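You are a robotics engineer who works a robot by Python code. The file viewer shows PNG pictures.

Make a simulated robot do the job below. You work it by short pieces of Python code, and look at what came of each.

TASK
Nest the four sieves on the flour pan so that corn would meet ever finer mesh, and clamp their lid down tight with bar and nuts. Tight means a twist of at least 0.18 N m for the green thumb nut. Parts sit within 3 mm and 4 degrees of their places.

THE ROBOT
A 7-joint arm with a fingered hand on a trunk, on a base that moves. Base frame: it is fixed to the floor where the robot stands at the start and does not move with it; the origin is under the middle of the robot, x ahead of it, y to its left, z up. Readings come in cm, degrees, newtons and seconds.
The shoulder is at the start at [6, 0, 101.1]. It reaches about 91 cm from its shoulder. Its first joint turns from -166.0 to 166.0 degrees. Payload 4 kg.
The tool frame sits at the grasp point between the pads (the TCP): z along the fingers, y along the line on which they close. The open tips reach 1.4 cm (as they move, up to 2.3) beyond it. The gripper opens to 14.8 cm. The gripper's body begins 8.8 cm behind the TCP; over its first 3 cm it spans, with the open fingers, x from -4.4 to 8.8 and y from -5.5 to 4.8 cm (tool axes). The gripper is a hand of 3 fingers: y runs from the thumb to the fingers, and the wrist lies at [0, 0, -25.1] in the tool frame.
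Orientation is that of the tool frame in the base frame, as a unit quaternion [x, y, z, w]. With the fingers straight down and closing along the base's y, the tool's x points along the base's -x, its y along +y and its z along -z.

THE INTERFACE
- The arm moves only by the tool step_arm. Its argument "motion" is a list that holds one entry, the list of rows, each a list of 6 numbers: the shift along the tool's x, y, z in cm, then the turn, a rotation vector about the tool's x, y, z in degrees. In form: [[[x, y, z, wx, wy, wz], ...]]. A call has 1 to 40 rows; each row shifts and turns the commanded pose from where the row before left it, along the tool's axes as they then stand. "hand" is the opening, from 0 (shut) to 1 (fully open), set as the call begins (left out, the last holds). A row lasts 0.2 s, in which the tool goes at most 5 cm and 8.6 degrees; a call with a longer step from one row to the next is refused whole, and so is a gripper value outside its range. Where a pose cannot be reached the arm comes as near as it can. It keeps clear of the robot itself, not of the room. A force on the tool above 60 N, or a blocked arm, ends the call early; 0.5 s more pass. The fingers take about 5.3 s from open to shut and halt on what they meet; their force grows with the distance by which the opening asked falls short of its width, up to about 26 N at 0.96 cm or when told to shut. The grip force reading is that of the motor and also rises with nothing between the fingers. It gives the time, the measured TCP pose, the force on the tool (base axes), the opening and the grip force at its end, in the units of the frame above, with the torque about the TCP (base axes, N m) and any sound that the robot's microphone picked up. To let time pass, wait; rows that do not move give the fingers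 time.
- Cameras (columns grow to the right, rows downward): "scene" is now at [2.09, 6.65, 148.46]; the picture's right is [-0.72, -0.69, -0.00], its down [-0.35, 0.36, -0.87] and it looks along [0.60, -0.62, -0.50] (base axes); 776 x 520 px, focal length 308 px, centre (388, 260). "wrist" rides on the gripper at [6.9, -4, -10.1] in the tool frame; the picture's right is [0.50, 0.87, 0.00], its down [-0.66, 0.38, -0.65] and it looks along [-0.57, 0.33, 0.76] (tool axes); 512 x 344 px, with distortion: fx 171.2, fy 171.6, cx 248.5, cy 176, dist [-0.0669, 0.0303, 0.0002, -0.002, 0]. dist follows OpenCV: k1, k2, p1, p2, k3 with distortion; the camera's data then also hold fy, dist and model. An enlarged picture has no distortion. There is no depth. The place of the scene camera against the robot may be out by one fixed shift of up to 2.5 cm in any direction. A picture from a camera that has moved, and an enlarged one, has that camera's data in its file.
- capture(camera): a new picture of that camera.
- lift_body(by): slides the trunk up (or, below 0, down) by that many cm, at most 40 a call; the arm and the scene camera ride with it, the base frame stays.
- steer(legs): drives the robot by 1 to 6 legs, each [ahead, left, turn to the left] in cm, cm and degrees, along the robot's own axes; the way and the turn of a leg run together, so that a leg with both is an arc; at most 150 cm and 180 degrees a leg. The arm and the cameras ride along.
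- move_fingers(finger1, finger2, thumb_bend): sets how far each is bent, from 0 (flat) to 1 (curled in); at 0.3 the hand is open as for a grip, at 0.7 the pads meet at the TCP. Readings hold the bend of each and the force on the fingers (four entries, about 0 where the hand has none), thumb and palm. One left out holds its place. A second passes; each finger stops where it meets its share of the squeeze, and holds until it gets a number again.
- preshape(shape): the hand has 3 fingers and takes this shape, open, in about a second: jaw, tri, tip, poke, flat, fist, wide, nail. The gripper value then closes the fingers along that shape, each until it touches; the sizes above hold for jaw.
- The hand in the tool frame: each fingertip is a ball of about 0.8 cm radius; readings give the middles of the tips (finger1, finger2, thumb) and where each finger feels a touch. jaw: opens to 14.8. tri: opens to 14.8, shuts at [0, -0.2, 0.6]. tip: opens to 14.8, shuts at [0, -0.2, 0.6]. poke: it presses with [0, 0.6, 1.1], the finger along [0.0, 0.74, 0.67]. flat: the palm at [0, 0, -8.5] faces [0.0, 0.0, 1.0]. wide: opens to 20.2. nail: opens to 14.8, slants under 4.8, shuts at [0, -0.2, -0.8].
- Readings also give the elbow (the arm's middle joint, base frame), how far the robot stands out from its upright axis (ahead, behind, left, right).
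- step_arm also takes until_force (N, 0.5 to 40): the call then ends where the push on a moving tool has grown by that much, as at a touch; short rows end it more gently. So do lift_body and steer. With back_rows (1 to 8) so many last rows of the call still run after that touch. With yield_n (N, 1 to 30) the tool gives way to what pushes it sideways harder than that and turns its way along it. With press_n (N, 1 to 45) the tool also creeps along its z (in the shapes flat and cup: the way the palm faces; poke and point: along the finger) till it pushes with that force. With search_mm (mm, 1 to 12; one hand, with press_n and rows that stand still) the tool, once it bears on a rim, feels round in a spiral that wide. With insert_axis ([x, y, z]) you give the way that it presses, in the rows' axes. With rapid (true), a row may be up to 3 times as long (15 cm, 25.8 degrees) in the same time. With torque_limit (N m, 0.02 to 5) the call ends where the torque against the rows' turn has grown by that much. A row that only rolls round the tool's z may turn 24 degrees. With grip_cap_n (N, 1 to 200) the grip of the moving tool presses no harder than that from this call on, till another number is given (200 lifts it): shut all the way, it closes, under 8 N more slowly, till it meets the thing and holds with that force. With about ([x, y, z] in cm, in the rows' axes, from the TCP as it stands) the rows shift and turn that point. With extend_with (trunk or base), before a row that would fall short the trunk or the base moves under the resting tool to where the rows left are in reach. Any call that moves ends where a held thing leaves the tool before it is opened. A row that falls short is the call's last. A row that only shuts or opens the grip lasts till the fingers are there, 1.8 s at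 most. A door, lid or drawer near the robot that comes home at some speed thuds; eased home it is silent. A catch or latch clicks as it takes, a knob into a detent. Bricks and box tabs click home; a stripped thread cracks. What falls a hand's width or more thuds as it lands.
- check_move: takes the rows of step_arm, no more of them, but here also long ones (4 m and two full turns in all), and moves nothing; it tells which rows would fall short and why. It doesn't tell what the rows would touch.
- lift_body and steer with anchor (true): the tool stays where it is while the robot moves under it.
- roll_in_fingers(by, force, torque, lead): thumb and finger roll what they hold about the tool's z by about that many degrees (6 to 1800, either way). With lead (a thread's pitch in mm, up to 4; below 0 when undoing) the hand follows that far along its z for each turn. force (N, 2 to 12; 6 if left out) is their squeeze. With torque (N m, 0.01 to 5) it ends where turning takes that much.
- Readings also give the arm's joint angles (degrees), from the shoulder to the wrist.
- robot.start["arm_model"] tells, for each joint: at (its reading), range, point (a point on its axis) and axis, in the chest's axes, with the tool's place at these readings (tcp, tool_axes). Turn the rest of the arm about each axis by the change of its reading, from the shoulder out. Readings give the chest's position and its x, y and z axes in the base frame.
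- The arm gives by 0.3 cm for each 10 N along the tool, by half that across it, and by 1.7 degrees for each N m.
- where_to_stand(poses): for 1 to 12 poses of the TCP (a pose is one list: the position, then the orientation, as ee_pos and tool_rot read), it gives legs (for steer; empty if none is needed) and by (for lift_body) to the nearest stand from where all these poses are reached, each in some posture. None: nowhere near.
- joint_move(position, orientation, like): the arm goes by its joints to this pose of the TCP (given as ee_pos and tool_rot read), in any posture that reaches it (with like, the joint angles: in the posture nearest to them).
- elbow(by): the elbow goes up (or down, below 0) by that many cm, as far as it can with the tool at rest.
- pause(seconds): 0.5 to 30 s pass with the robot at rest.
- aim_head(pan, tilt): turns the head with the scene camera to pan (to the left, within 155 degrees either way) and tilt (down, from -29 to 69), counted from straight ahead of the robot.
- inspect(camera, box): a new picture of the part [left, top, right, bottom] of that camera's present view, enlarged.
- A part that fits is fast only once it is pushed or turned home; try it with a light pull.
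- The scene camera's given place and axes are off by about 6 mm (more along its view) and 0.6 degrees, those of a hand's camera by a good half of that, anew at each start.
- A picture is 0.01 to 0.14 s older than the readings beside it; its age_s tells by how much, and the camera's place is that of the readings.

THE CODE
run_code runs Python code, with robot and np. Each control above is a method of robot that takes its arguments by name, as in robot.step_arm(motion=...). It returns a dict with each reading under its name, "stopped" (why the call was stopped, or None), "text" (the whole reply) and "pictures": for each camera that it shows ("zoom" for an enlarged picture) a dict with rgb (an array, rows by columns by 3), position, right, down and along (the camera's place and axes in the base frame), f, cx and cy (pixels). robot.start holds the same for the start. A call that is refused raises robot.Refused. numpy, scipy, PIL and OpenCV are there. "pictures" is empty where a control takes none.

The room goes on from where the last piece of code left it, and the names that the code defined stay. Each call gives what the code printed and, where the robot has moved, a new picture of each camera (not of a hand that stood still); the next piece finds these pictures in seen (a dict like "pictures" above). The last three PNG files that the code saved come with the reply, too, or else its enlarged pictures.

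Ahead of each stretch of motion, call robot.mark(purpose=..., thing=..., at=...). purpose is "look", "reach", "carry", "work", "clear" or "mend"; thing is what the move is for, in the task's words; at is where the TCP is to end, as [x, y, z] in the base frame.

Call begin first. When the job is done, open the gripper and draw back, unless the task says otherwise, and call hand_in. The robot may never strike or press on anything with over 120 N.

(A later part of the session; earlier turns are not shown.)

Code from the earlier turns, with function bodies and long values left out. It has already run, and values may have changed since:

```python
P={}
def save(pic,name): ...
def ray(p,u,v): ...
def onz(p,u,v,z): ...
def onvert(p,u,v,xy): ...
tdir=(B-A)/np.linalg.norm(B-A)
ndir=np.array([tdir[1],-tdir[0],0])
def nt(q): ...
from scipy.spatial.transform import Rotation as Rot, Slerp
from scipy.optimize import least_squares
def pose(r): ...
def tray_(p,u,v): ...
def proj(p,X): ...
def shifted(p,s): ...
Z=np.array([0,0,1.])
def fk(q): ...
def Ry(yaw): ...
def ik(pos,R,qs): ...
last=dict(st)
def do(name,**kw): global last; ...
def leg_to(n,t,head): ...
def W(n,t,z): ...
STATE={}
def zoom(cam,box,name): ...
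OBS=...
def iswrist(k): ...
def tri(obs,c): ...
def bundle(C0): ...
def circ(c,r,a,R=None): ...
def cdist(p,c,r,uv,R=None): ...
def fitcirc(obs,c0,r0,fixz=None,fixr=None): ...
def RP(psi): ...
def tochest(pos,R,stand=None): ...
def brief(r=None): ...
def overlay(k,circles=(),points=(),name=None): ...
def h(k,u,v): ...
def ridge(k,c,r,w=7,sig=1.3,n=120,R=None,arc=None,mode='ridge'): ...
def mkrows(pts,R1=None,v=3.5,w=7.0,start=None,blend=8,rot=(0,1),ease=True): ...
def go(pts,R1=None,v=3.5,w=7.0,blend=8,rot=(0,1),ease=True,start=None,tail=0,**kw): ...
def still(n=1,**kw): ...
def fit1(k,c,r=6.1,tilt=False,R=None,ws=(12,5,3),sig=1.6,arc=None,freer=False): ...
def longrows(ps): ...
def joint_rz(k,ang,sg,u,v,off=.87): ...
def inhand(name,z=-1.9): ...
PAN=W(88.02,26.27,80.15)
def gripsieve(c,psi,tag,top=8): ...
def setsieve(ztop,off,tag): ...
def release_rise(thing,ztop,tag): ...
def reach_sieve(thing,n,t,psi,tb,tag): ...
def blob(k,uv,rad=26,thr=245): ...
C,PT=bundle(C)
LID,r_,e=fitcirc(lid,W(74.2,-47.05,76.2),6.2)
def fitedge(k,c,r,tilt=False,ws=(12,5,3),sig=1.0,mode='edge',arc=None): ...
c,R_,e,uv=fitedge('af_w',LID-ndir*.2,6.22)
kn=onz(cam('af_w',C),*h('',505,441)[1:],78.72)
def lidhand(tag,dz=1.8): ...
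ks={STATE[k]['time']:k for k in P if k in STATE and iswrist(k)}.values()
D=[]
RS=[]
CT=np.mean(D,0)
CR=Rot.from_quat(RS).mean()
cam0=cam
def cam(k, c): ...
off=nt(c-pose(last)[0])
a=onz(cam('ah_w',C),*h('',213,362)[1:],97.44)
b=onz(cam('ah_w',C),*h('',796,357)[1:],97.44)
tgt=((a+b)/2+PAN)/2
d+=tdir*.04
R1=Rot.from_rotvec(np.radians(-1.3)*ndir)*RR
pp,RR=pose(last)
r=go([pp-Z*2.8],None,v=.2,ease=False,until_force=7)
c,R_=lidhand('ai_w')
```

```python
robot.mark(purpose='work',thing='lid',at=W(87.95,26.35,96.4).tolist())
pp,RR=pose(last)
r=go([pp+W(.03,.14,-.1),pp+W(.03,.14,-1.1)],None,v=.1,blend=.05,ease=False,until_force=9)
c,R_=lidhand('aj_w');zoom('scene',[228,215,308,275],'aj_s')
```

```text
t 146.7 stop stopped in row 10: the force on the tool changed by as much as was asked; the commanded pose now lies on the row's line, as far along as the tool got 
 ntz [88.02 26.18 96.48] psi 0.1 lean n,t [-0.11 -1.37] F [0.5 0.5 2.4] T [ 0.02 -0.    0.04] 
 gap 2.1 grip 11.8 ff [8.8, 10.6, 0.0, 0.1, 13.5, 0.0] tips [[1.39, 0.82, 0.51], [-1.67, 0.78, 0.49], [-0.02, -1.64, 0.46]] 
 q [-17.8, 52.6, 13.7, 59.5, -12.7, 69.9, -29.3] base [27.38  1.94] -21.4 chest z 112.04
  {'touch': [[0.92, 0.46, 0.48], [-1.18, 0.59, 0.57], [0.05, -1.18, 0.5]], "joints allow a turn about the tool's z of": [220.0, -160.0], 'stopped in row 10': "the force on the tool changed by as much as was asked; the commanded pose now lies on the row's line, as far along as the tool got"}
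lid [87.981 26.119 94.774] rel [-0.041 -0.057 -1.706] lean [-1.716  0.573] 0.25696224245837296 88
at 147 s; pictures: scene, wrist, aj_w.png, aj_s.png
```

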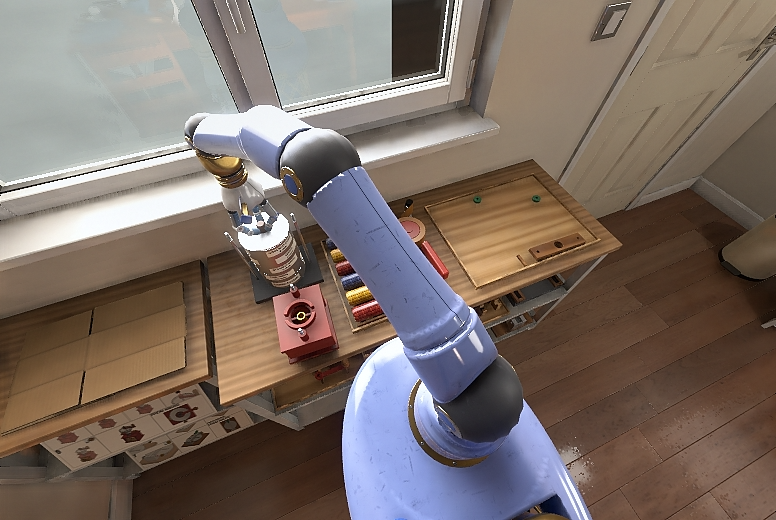

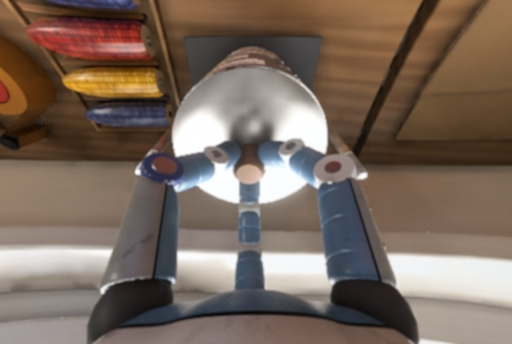

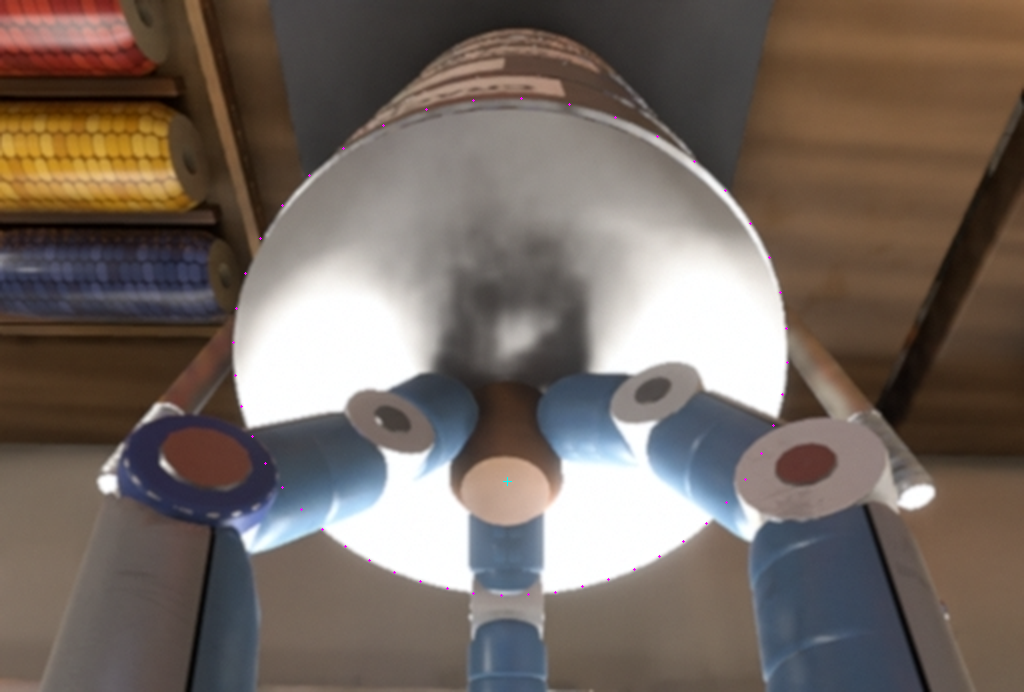

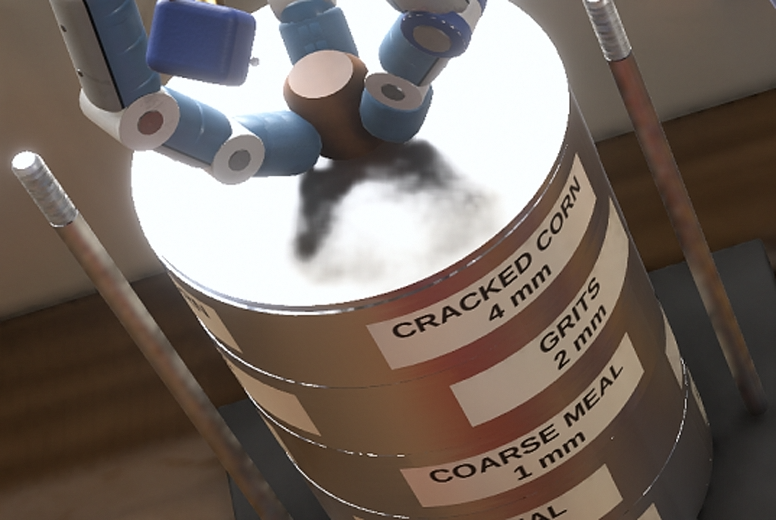

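```python
robot.mark(purpose='clear',thing='lid',at=W(88,26.3,102).tolist())
r=still(1,hand=.27)
r=go([W(88.0,26.2,102)],RP(0),v=3,hand=.45)
zoom('wrist',[130,30,370,190],'ak_w');zoom('scene',[215,200,325,285],'ak_s')
c,R_,e,uv=fitedge('ak_w',W(88.05,26.25,94.75),6.22,tilt=True,ws=(6,4,2));print('lid',nt(c),np.degrees(nt(R_.apply(Z))[:2]),e)
overlay('ak_w',[(c,6.22,R_)],[PT['postL'],PT['postR']])
zoom('scene',[520,225,600,275],'ak_bar')
print('bar bottom',nt(tri([h('f_w2',490,237),('b_trayR',219,379),('z2',215,410)],C)),nt(tri([h('f_w2',410,126),('b_trayR',263,435),('z2',268,463)],C)))
save(P['ak_s'],'ak_s')
```

```text
t 148.0 stop None 
 ntz [88.06 26.18 96.38] psi -0.2 lean n,t [-0.11 -1.37] F [0.7 0.2 0.1] T [0.01 0.   0.01] 
 gap 4.07 grip 0.0 ff [0.0, 0.1, 0.0, 0.0, 0.0, 0.1] tips [[2.5, 1.39, 0.58], [-2.38, 1.39, 0.61], [0.05, -2.83, 0.66]] 
 q [-17.8, 52.6, 13.6, 59.6, -12.7, 69.8, -29.3] base [27.38  1.94] -21.4 chest z 112.05
  {'mean force': [-0.06, -0.21, 1.02], "joints allow a turn about the tool's z of": [220.0, -160.0]}
t 148.9 stop None 
 ntz [ 88.05  26.28 101.85] psi 0.3 lean n,t [0.35 0.09] F [-0.4 -0.   0.2] T [-0.02  0.05  0.01] 
 gap 6.7 grip 0.1 ff [0.0, 0.0, 0.0, 0.1, 0.1, 0.0] tips [[3.48, 1.95, 0.55], [-3.59, 2.07, 0.56], [-0.09, -4.06, 0.61]] 
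 q [-17.0, 49.0, 14.7, 56.4, -11.4, 75.4, -30.9] base [27.38  1.94] -21.3 chest z 112.05
  {"joints allow a turn about the tool's z of": [220.0, -150.0]}
lid [88.173 26.098 94.785] [-0.04   0.319] 0.052191823815413346
bar bottom [ 65.851 -45.833  76.296] [ 61.913 -45.717  76.405]
at 149 s; pictures: scene, wrist, ak_w.png, ak_bar.png, ak_s.png
```

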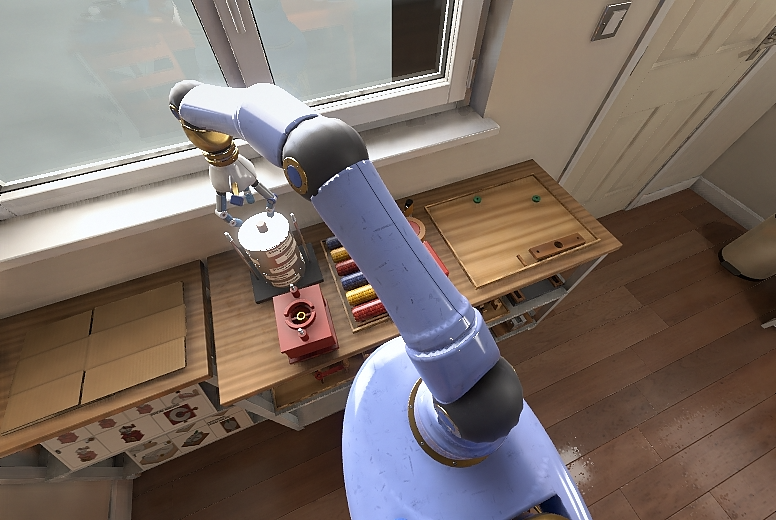

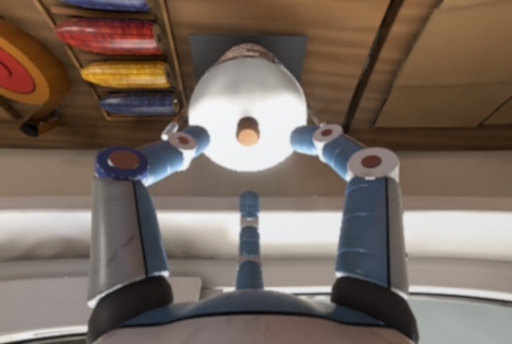

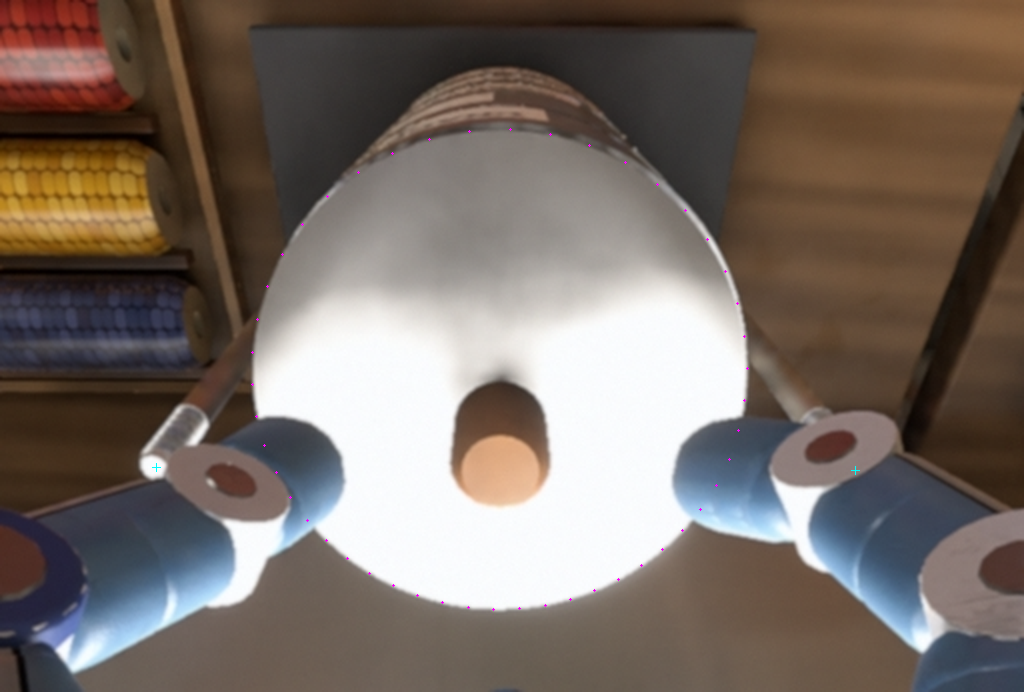

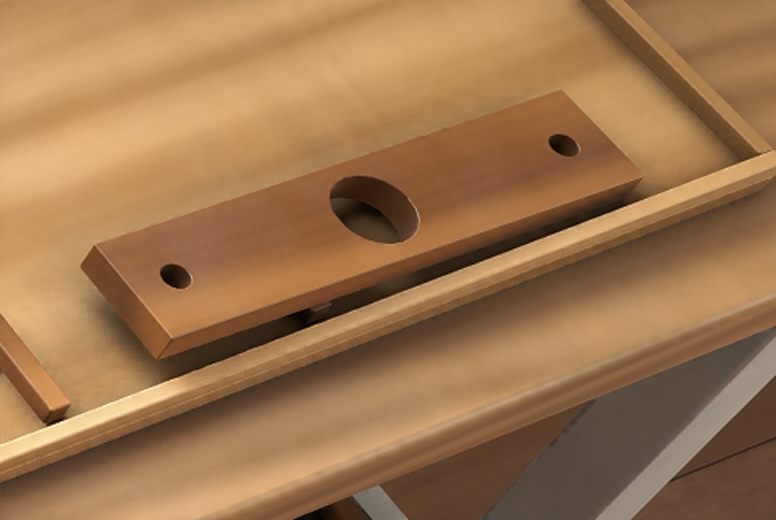

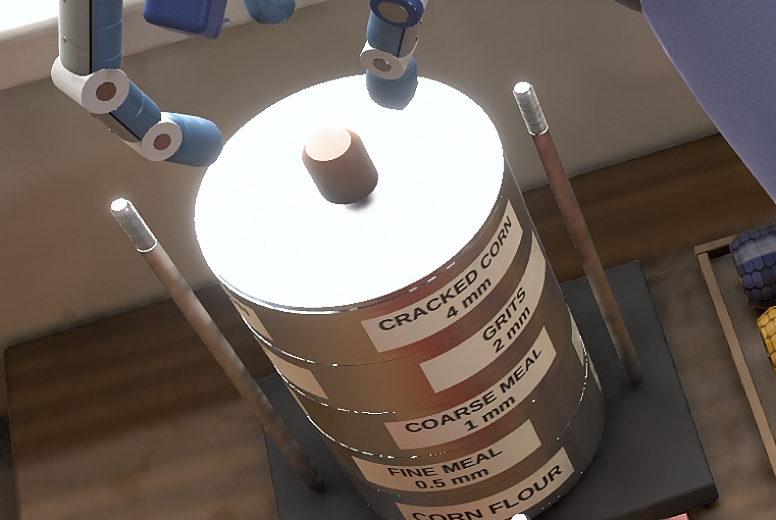

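```python
print('postR in ak_w',nt(onz(cam('ak_w',C),*h('',152,468)[1:],97.44)),'knob',nt(onz(cam('ak_w',C),*h('',500,470)[1:],97.3)))
for n,u,v in[('barL',176,277),('barR',564,145),('barC',375,209),('bar_bl',96,245),('bar_fl',174,339),('bar_fr',644,176),('bar_br',561,90)]:OBS[n].append(('ak_bar',u,v))
OBS['barL'].append(('af_bar',338,59));OBS['bar_bl'].append(('af_bar',386,146))
bl,br=PT['barL'],PT['barR'];ax=(bl-br)/np.linalg.norm(bl-br);tilt=np.degrees(np.arcsin(ax[2]));print(nt(ax),tilt)
RB=Rot.from_rotvec(np.radians(tilt)*ndir)*RP(-60)
g=(bl+br)/2+ax*5.2+ndir*.85;print(nt(g),RB.apply([1,0,0]),ax)
robot.mark(purpose='reach',thing='bar',at=(g+Z*.1).tolist())
t_=robot.check_move(motion=longrows([(W(78,-15,99),RP(-30)),(g+Z*12,RB),(g,RB)]))['text'];print(t_)
if 'every row' in t_:
    r=go([W(85,8,102),W(75,-22,97),g+Z*11,g+Z*3.5],RB,v=4.5,blend=8,rot=(.1,.9),hand=0.58)
    zoom('wrist',[130,20,400,280],'al_w');overlay('al_w',[],PT.values())
```

```text
postR in ak_w [88.065 18.165 97.44 ] knob [88.139 26.101 97.3  ]
[0.001 0.998 0.068] 3.896697702834702
[ 64.879 -50.373  77.138] [0.356 0.932 0.068] [0.357 0.932 0.068]
every row is in reach
fingertips at the last pose, as now bent (base frame): [[45.5, -67.4, 76.9], [43.0, -74.0, 76.4], [38.5, -68.4, 76.7]]
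t 153.6 stop None 
 ntz [ 64.58 -50.19  80.53] psi -59.9 lean n,t [-0.48  3.95] F [-0.4 -0.8  0.1] T [ 0.    0.   -0.02] 
 gap 8.48 grip 0.1 ff [0.1, 0.1, 0.0, 0.0, 0.0, 0.1] tips [[4.41, 2.52, 0.62], [-4.44, 2.45, 0.59], [-0.02, -4.92, 0.66]] 
 q [57.9, 71.3, -4.0, 50.4, 6.2, 62.2, -62.5] base [27.38  1.94] -21.4 chest z 112.05
  {"joints allow a turn about the tool's z of": [250.0, -120.0]}
at 154 s; pictures: scene, wrist, al_w.png
```

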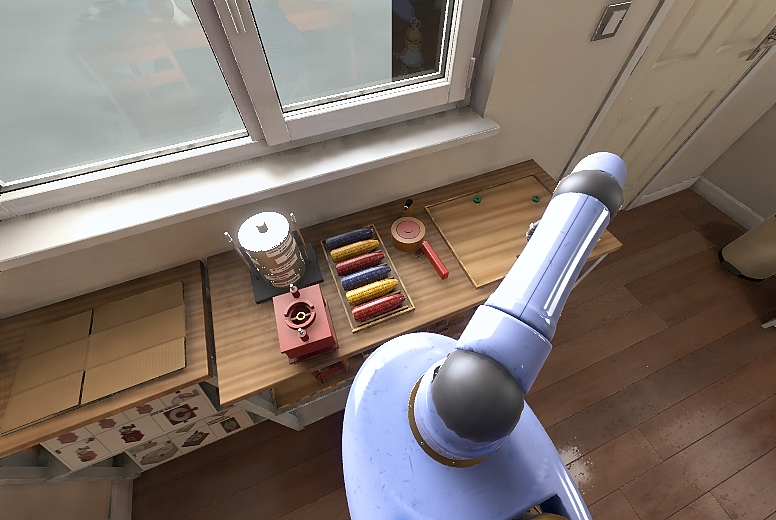

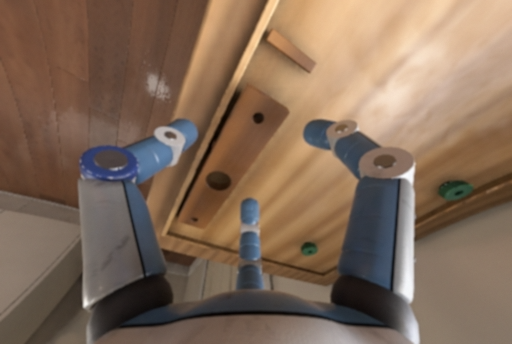

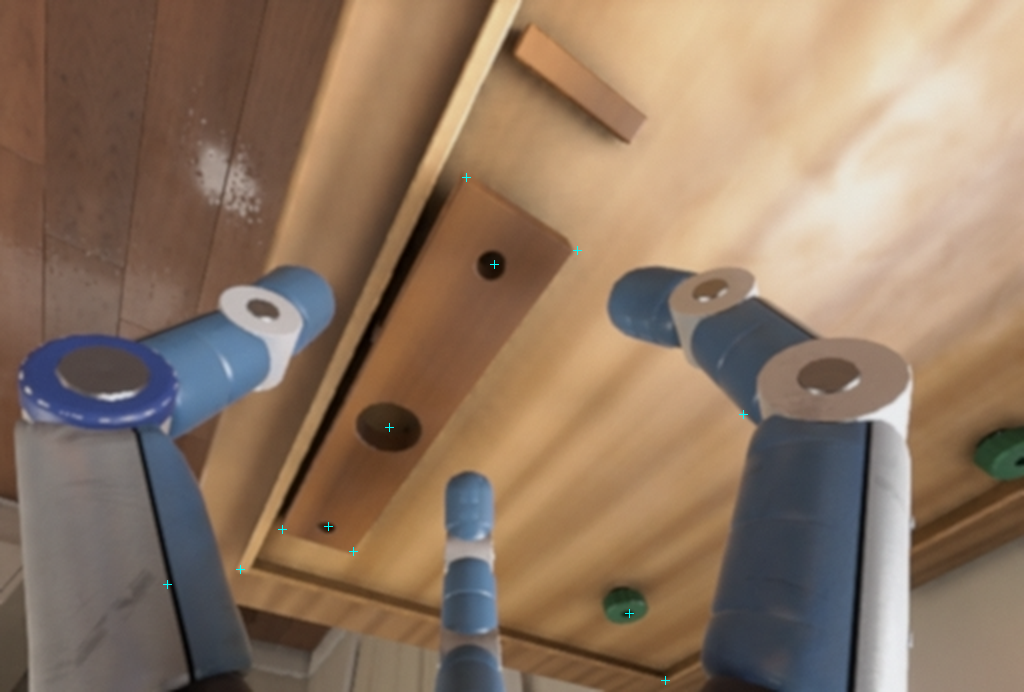

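```python
zoom('wrist',[215,75,305,135],'al_n');zoom('wrist',[155,168,250,240],'al_f');zoom('wrist',[267,222,352,278],'al_nut2');zoom('wrist',[412,162,497,218],'al_nut1')
for k in('al_nut2','al_n','al_f'):overlay(k,[],[])
```

```text
at 154 s; pictures: al_nut2.png, al_n.png, al_f.png
```

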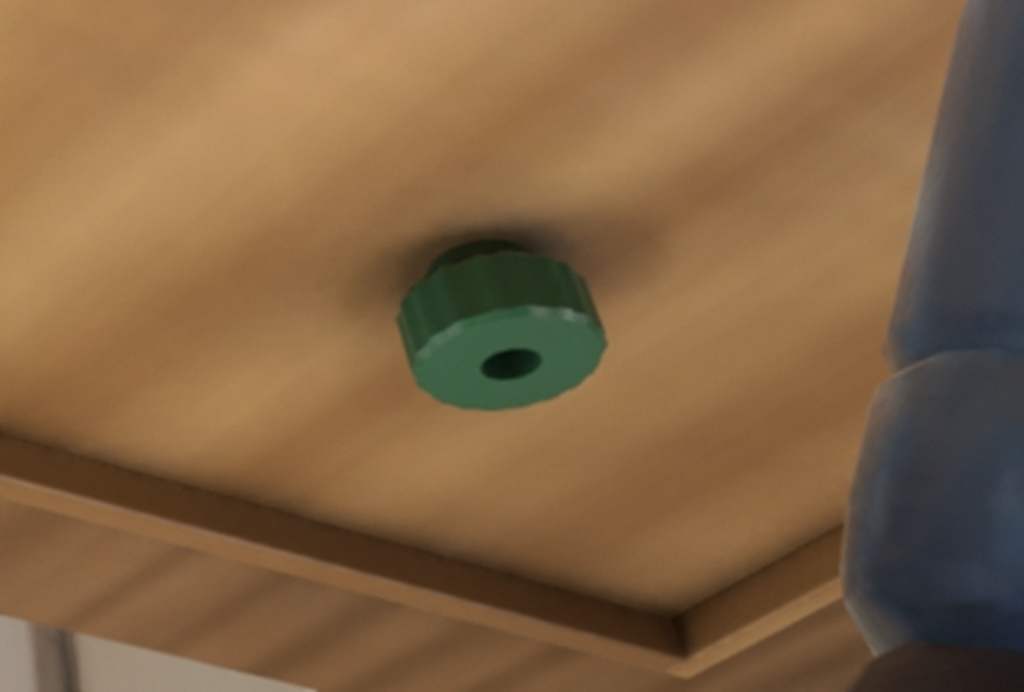

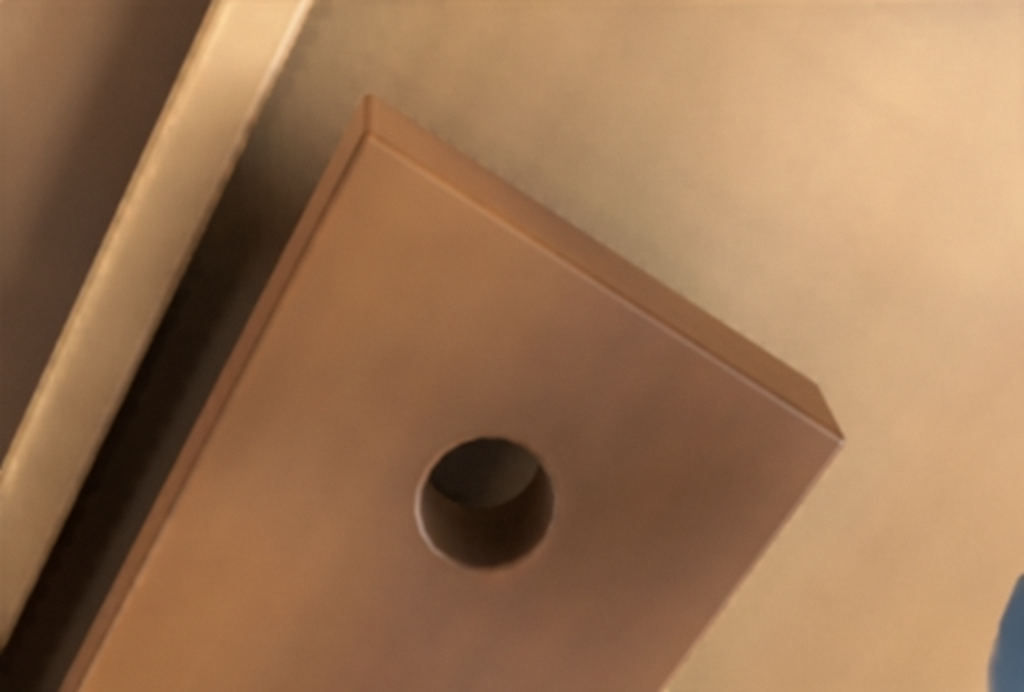

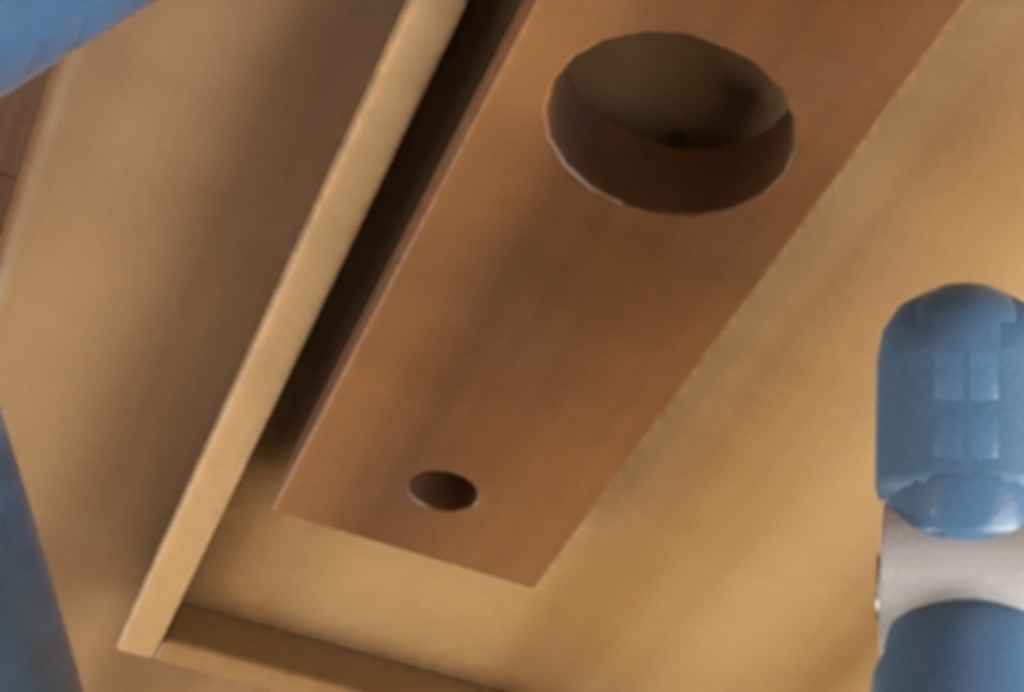

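```python
B0=np.array([ndir,tdir,Z]).T
def barpts(dim):
    w,l,th=dim
    return {'fl':(-w,l,0),'bl':(w,l,0),'fr':(-w,-l,0),'br':(w,-l,0),'L':(0,8,0),'R':(0,-8,0),'C':(0,0,0),'flb':(-w,l,-th),'blb':(w,l,-th),'Lb':(0,8,-th),'Rb':(0,-8,-th),'frb':(-w,-l,-th)}
def barX(x,dim,n): return x[:3]+B0@Rot.from_rotvec(np.radians(x[3:6])).apply(barpts(dim)[n])
def barfit(obs,x0,dim=None):
    cs={k:cam(k,C) for _,(k,u,v) in obs}
    def f(x):
        d=x[6:] if dim is None else dim
        return np.concatenate([proj(cs[k],barX(x,d,n))[0]-(u,v) for n,(k,u,v) in obs])
    s=least_squares(f,np.r_[x0,2,9.7,1.] if dim is None else x0);print('bar',nt(s.x[:3]),'rot(n,t,z)',s.x[3:6],s.x[6:],'res',s.fun.round(1));return s.x
obs=[('fl',h('al_n',367,134)),('bl',h('al_n',844,439)),('flb',h('al_n',368,94)),('blb',h('al_n',818,383)),('L',h('al_n',485,503)),('R',h('al_f',443,491)),('fr',h('al_f',274,511)),('br',h('al_f',533,588))]
x=barfit(obs,np.r_[(bl+br)/2,tilt,0,0]);DIM=x[6:]
p=cam('al_n',C);zl=barX(x,DIM,'L')[2];print('hole dia',np.linalg.norm(onz(p,*h('',418,503)[1:],zl)-onz(p,*h('',554,503)[1:],zl)))
p=cam('al_f',C);print('centre hole dia',np.linalg.norm(onz(p,*h('',547,110)[1:],x[2])-onz(p,*h('',795,135)[1:],x[2])))
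print('tray corner',nt(tri([h('al_f',117,650),('b_trayR',637,317),('z2',723,328)],C)))
print('rim n',[nt(onz(cam('al_n',C),*h('',u,v)[1:],75.62)) for u,v in[(0,470),(10,640)]])
OBS['nut2'].append(h('al_nut2',511,363));print('nut2',nt(tri(OBS['nut2'][-2:]+[h('w_w',180,217),h('r_w',174,565)],C)))
```

```text
bar [ 63.958 -55.589  76.866] rot(n,t,z) [3.734 0.083 0.094] [1.949 9.672 1.134] res [-0.2 -0.3  0.2 -0.2  0.2 -0.2 -0.5  0.4  0.3  0.3  0.2  0.4  0.1 -0.1 -0.2 -0.3]
hole dia 0.9877929920097825
centre hole dia 2.778058553231273
tray corner [ 60.856 -70.304  75.881]
rim n [array([ 60.82 , -49.745,  75.62 ]), array([ 61.459, -51.023,  75.62 ])]
nut2 [ 83.773 -62.45   76.607]
at 154 s; pictures: none, as the robot has not moved
```

```python
Rb=B0@Rot.from_rotvec(np.radians(x[3:6])).as_matrix()
g=x[:3]+Rb@np.array([.85,5.35,.08]);print(nt(g))
r=go([g+Z*1.8,g],RB,v=.8,blend=.6)
if abs(r['ft_force'][2])<2.5:
    r=still(5,hand=0.275,grip_cap_n=11)
zoom('wrist',[130,60,400,280],'am_w');overlay('am_w',[],[])
```

```text
[ 64.799 -50.255  77.293]
t 155.3 stop None 
 ntz [ 64.77 -50.25  77.45] psi -59.9 lean n,t [0.03 3.88] F [-0.4  0.6  0.3] T [ 0.01  0.   -0.05] 
 gap 8.48 grip 0.0 ff [0.0, 0.0, 0.1, 0.0, 0.0, 0.0] tips [[4.41, 2.52, 0.62], [-4.44, 2.45, 0.59], [-0.02, -4.92, 0.66]] 
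 q [58.1, 75.0, -3.7, 48.4, 6.3, 60.0, -62.7] base [27.38  1.94] -21.4 chest z 112.05
  {"joints allow a turn about the tool's z of": [250.0, -120.0]}
t 157.3 stop None 
 ntz [ 64.77 -50.29  77.63] psi -59.9 lean n,t [0.22 4.16] F [0.5 0.4 3.2] T [-0.09 -0.    0.01] 
 gap 4.85 grip 11.1 ff [4.9, 6.6, 0.0, 0.0, 10.6, 0.0] tips [[1.81, 1.45, 0.28], [-1.76, 1.61, 0.25], [0.02, -3.4, 0.6]] 
 q [58.4, 75.0, -3.4, 48.2, 6.5, 60.3, -62.9] base [27.38  1.94] -21.4 chest z 112.05
  {'mean force': [-0.01, 0.13, 0.99], 'touch': [[1.91, 1.15, 1.09], [-1.85, 1.2, 0.65], [0.0, -2.9, 0.62]], "joints allow a turn about the tool's z of": [250.0, -120.0]}
at 157 s; pictures: scene, wrist, am_w.png
```

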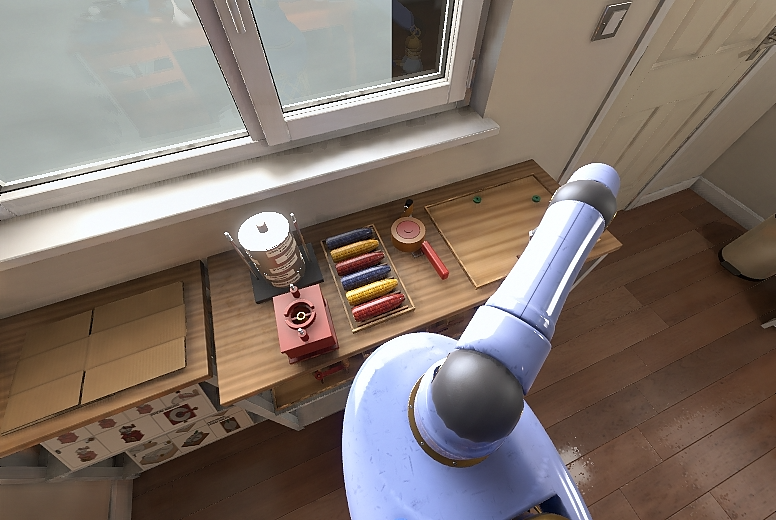

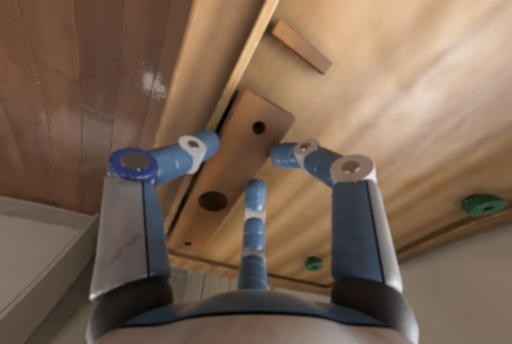

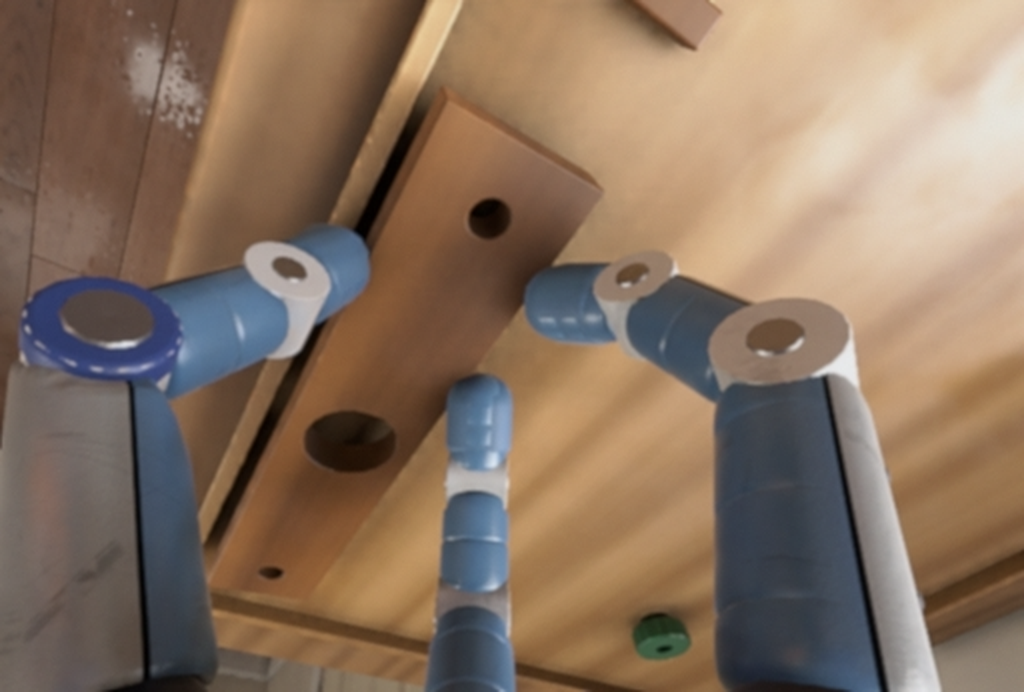

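```python
obs=[('fl',h('am_w',446,99)),('bl',h('am_w',604,189)),('L',h('am_w',489,218)),('R',h('am_w',271,573)),('fr',h('am_w',211,585)),('C',h('am_w',350,441))]
x2=barfit(obs,x[:6],DIM);pp,RR=pose(last)
for n in('fl','bl','L','R','flb'):print(n,RR.inv().apply(barX(x2,DIM,n)-pp))
print(last['bend'])
zoom('wrist',[180,110,310,200],'an_w');overlay('an_w',[],pp+RR.apply(last['fingertips']))
```

```text
bar [ 63.987 -55.554  77.097] rot(n,t,z) [0.763 4.78  1.09 ] [] res [ 0.2 -0.3 -0.2  0.4 -0.4 -0.4  0.9 -0.5 -1.   0.   0.7  0.7]
fl [ 4.344 -2.907  0.54 ]
bl [4.395 0.975 0.884]
L [ 2.701 -0.935  0.615]
R [-13.269  -0.642  -0.32 ]
flb [ 4.276 -3.006  1.668]
[0.62, 0.63, 0.56]
at 157 s; pictures: an_w.png
```

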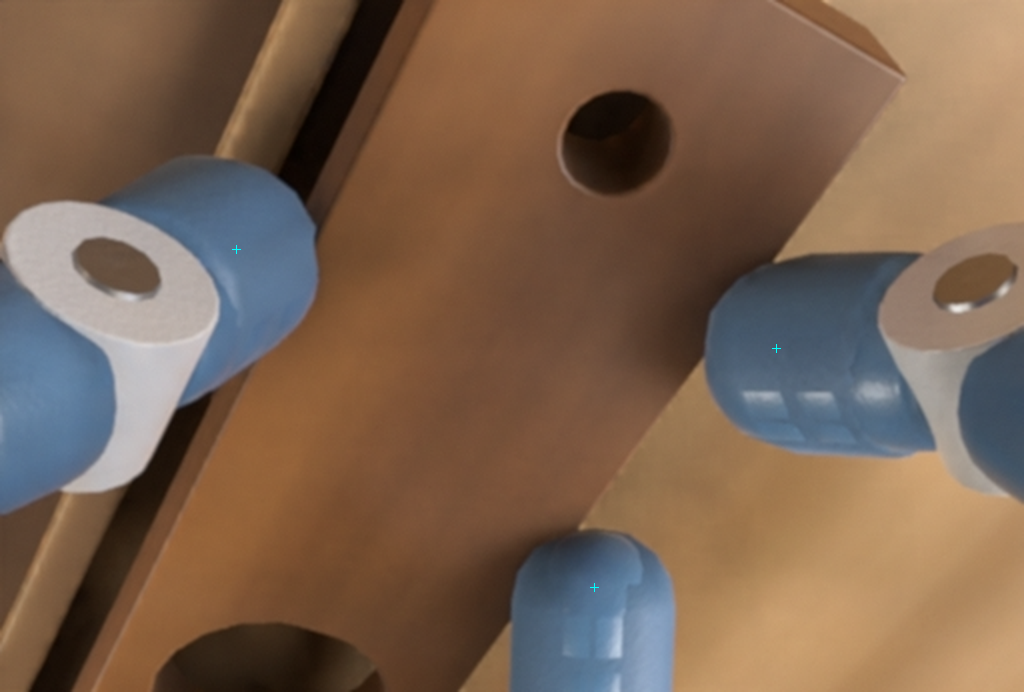

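```python
robot.mark(purpose='mend',thing='bar',at=W(64.8,-50.3,77.1).tolist())
r=still(2,hand=.45)
zoom('wrist',[205,75,315,160],'ao_n');zoom('wrist',[150,180,250,265],'ao_f')
for k in('ao_n','ao_f'):overlay(k,[],[])
```

```text
t 158.9 stop None 
 ntz [ 64.71 -50.39  77.35] psi -60.0 lean n,t [0.29 4.25] F [ 0.5  0.1 -1. ] T [ 0.03  0.01 -0.02] 
 gap 6.61 grip 0.1 ff [0.0, 0.1, 0.0, 0.0, 0.0, 0.0] tips [[3.46, 2.16, 0.58], [-3.46, 2.15, 0.54], [0.0, -4.08, 0.62]] 
 q [58.4, 75.3, -3.4, 47.9, 6.5, 60.5, -62.9] base [27.38  1.94] -21.4 chest z 112.05
  {'mean force': [-0.04, 0.13, 1.09], "joints allow a turn about the tool's z of": [250.0, -120.0]}
at 159 s; pictures: scene, wrist, ao_n.png, ao_f.png
```

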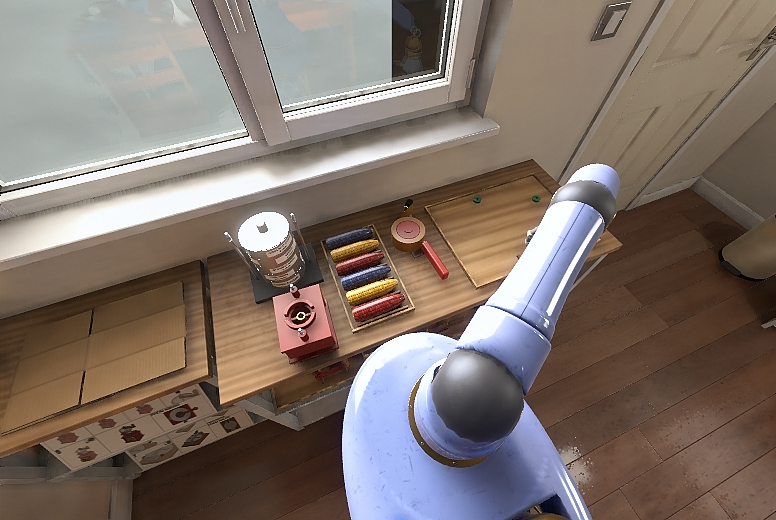

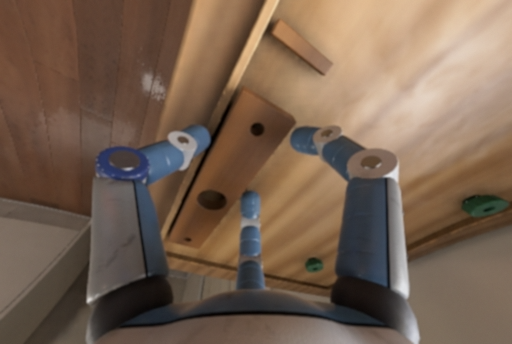

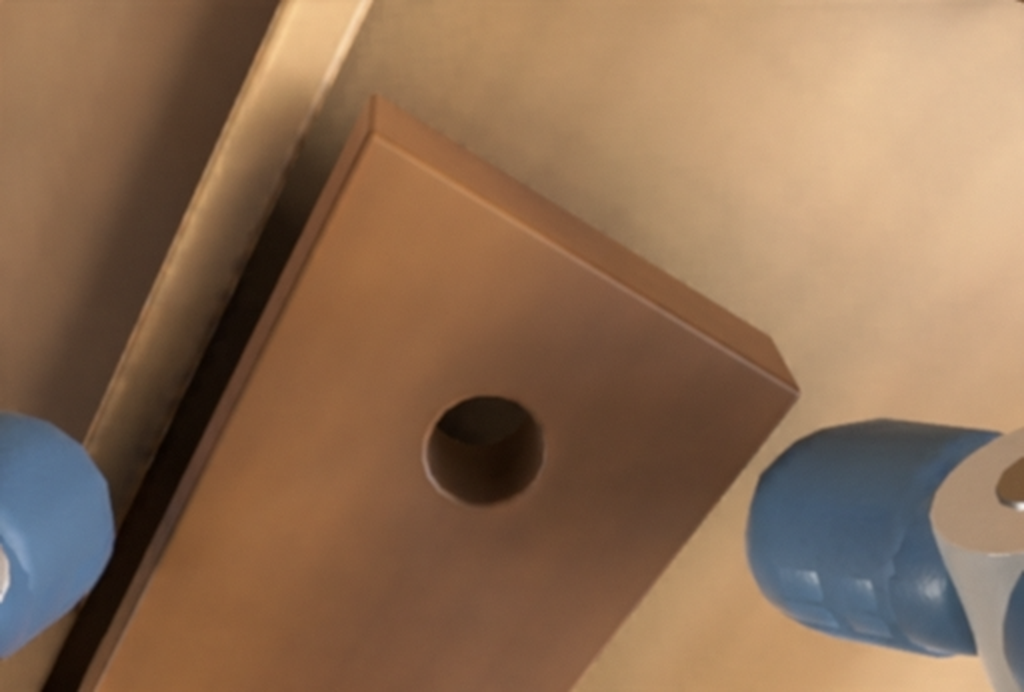

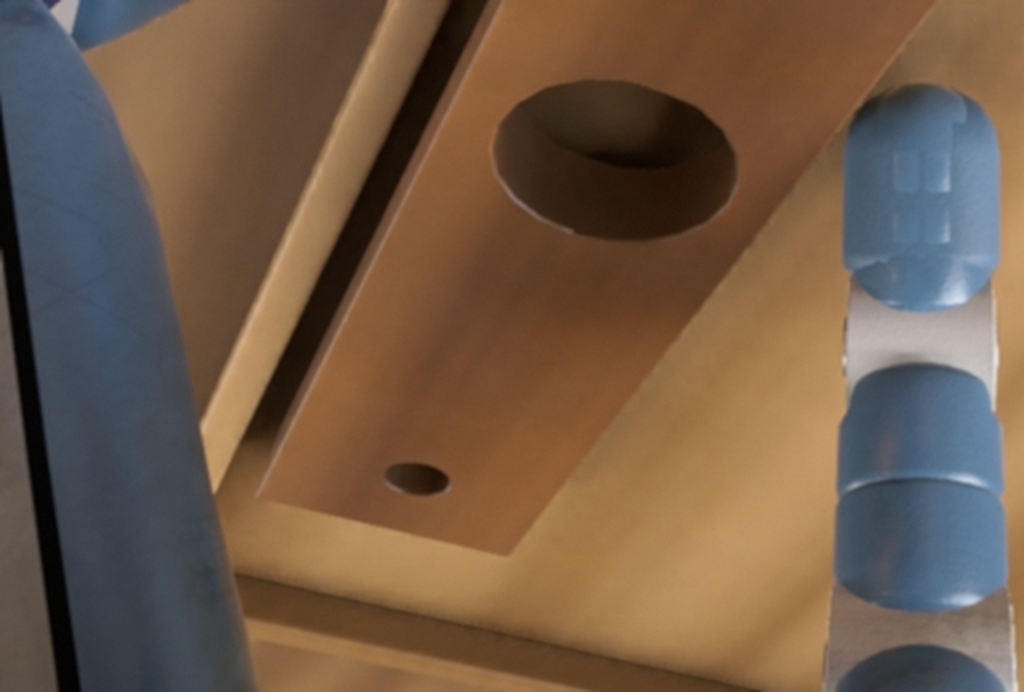

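```python
obs=[('fl',h('ao_n',374,133)),('bl',h('ao_n',800,393)),('flb',h('ao_n',375,94)),('blb',h('ao_n',770,335)),('L',h('ao_n',484,451)),('R',h('ao_f',418,479)),('fr',h('ao_f',257,496)),('br',h('ao_f',510,556))]
x2=barfit(obs,x[:6],DIM);pp,RR=pose(last)
def bartool(x2):
    pp,RR=pose(last)
    for n in('fl','bl','L','C','R','flb'):print(n,RR.inv().apply(barX(x2,DIM,n)-pp))
bartool(x2)
DIM2=np.array([2.0,9.75,1.2]);x3=barfit(obs,x[:6],DIM2);print([RR.inv().apply(barX(x3,DIM2,n)-pp) for n in('L','R')])
print('rim n',[nt(onz(cam('ao_n',C),*h('',u,v)[1:],75.62)) for u,v in[(100,410),(135,480)]])
```

```text
bar [ 63.791 -55.706  76.714] rot(n,t,z) [3.804 0.191 0.666] [] res [-0.6  0.2  0.1 -1.1 -0.1  0.1  0.3  1.   0.6 -0.2 -0.1 -0.2  0.8  0.6 -1.  -0.5]
fl [ 4.298 -2.989  0.294]
bl [4.348 0.907 0.328]
L [ 2.652 -1.02   0.298]
C [-5.347 -0.917  0.235]
R [-13.346  -0.815   0.172]
flb [ 4.289 -2.999  1.427]
bar [ 63.851 -55.828  76.515] rot(n,t,z) [3.208 0.086 0.504] [] res [ 0.  -0.5  0.1 -1.1  0.3 -0.3 -0.4  0.9 -0.2  1.4  0.7 -1.2 -0.3  0.6 -0.2  0.4]
[array([ 2.514, -0.939,  0.571]), array([-13.482,  -0.778,   0.279])]
rim n [array([ 60.83 , -49.618,  75.62 ]), array([ 61.377, -50.097,  75.62 ])]
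at 159 s; pictures: none, as the robot has not moved
```

```python
r=do('step_arm',motion=[[[0,-.03,.14,0,0,-.2]]*3],grip_cap_n=8);brief()
r=do('move_fingers',finger1=.555,finger2=.555,thumb_bend=.555);brief();print(r['bend'])
```

```text
t 159.8 stop None 
 ntz [ 64.58 -50.35  77.02] psi -59.3 lean n,t [0.27 4.25] F [ 0.2 -0.7  0. ] T [ 0.05 -0.01  0.03] 
 gap 6.66 grip 0.0 ff [0.0, 0.0, 0.1, 0.0, 0.1, 0.0] tips [[3.46, 2.16, 0.58], [-3.46, 2.15, 0.54], [0.0, -4.08, 0.62]] 
 q [58.5, 75.7, -3.3, 47.7, 6.4, 60.2, -63.5] base [27.38  1.94] -21.4 chest z 112.05
  {"joints allow a turn about the tool's z of": [250.0, -120.0]}
t 161.1 stop None 
 ntz [ 64.58 -50.35  77.02] psi -59.3 lean n,t [0.27 4.25] F [-0.3  0.4  0.2] T [-0.    0.01  0.03] 
 gap 4.65 grip 1.6 ff [0.8, 0.9, 0.0, 0.1, 1.4, 0.0] tips [[3.0, 1.76, 0.59], [-2.99, 1.85, 0.57], [0.03, -3.62, 0.6]] 
 q [58.5, 75.7, -3.3, 47.8, 6.4, 60.2, -63.5] base [27.38  1.94] -21.4 chest z 112.05
  {'mean force': [0.08, -0.03, 0.09], 'touch': [[3.05, 1.1, 0.6], [-3.04, 1.19, 0.57], [-0.01, -2.85, 0.57]]}
[0.55, 0.55, 0.55]
at 161 s; pictures: scene, wrist
```

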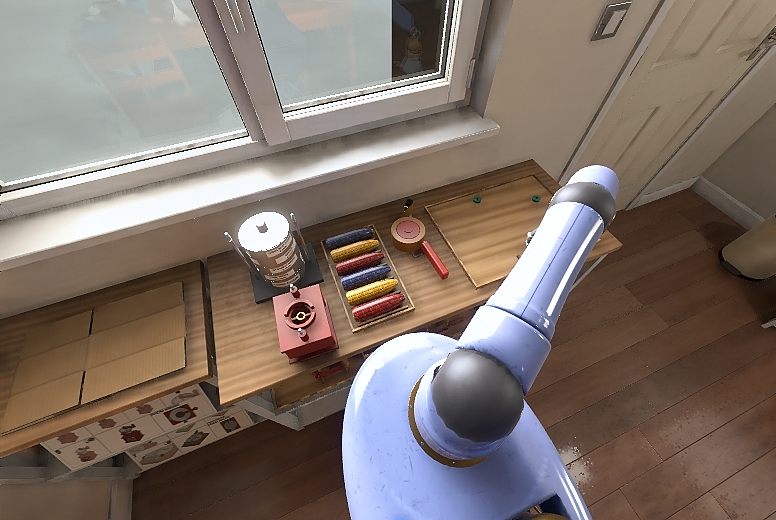

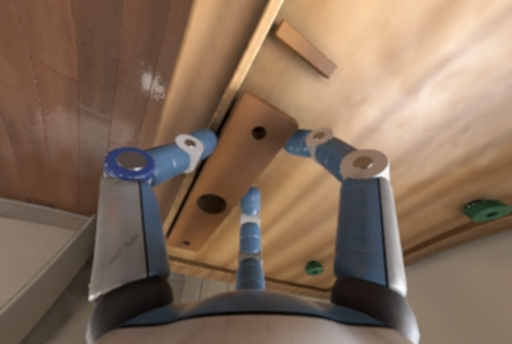

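```python
r=do('move_fingers',thumb_bend=.61);brief();print(r['bend'])
zoom('wrist',[205,75,315,160],'ap_n');zoom('wrist',[150,180,250,265],'ap_f')
for k in('ap_n','ap_f'):overlay(k,[],[])
```

```text
t 162.0 stop None 
 ntz [ 64.56 -50.35  77.07] psi -59.5 lean n,t [0.21 4.16] F [-0.4  0.2  1.8] T [0.01 0.08 0.03] 
 gap 4.82 grip 1.8 ff [0.9, 1.0, 0.0, 0.0, 3.2, 0.0] tips [[3.35, 1.82, 0.65], [-3.21, 1.75, 0.56], [0.02, -3.57, 0.68]] 
 q [58.4, 75.7, -3.4, 47.7, 6.4, 60.3, -63.4] base [27.38  1.94] -21.4 chest z 112.05
  {'mean force': [0.31, -0.09, 0.81], 'touch': [[3.46, 1.07, 0.62], [-3.25, 1.16, 0.53], [-0.05, -3.13, 1.0]]}
[0.54, 0.55, 0.57]
at 162 s; pictures: scene, wrist, ap_n.png, ap_f.png
```

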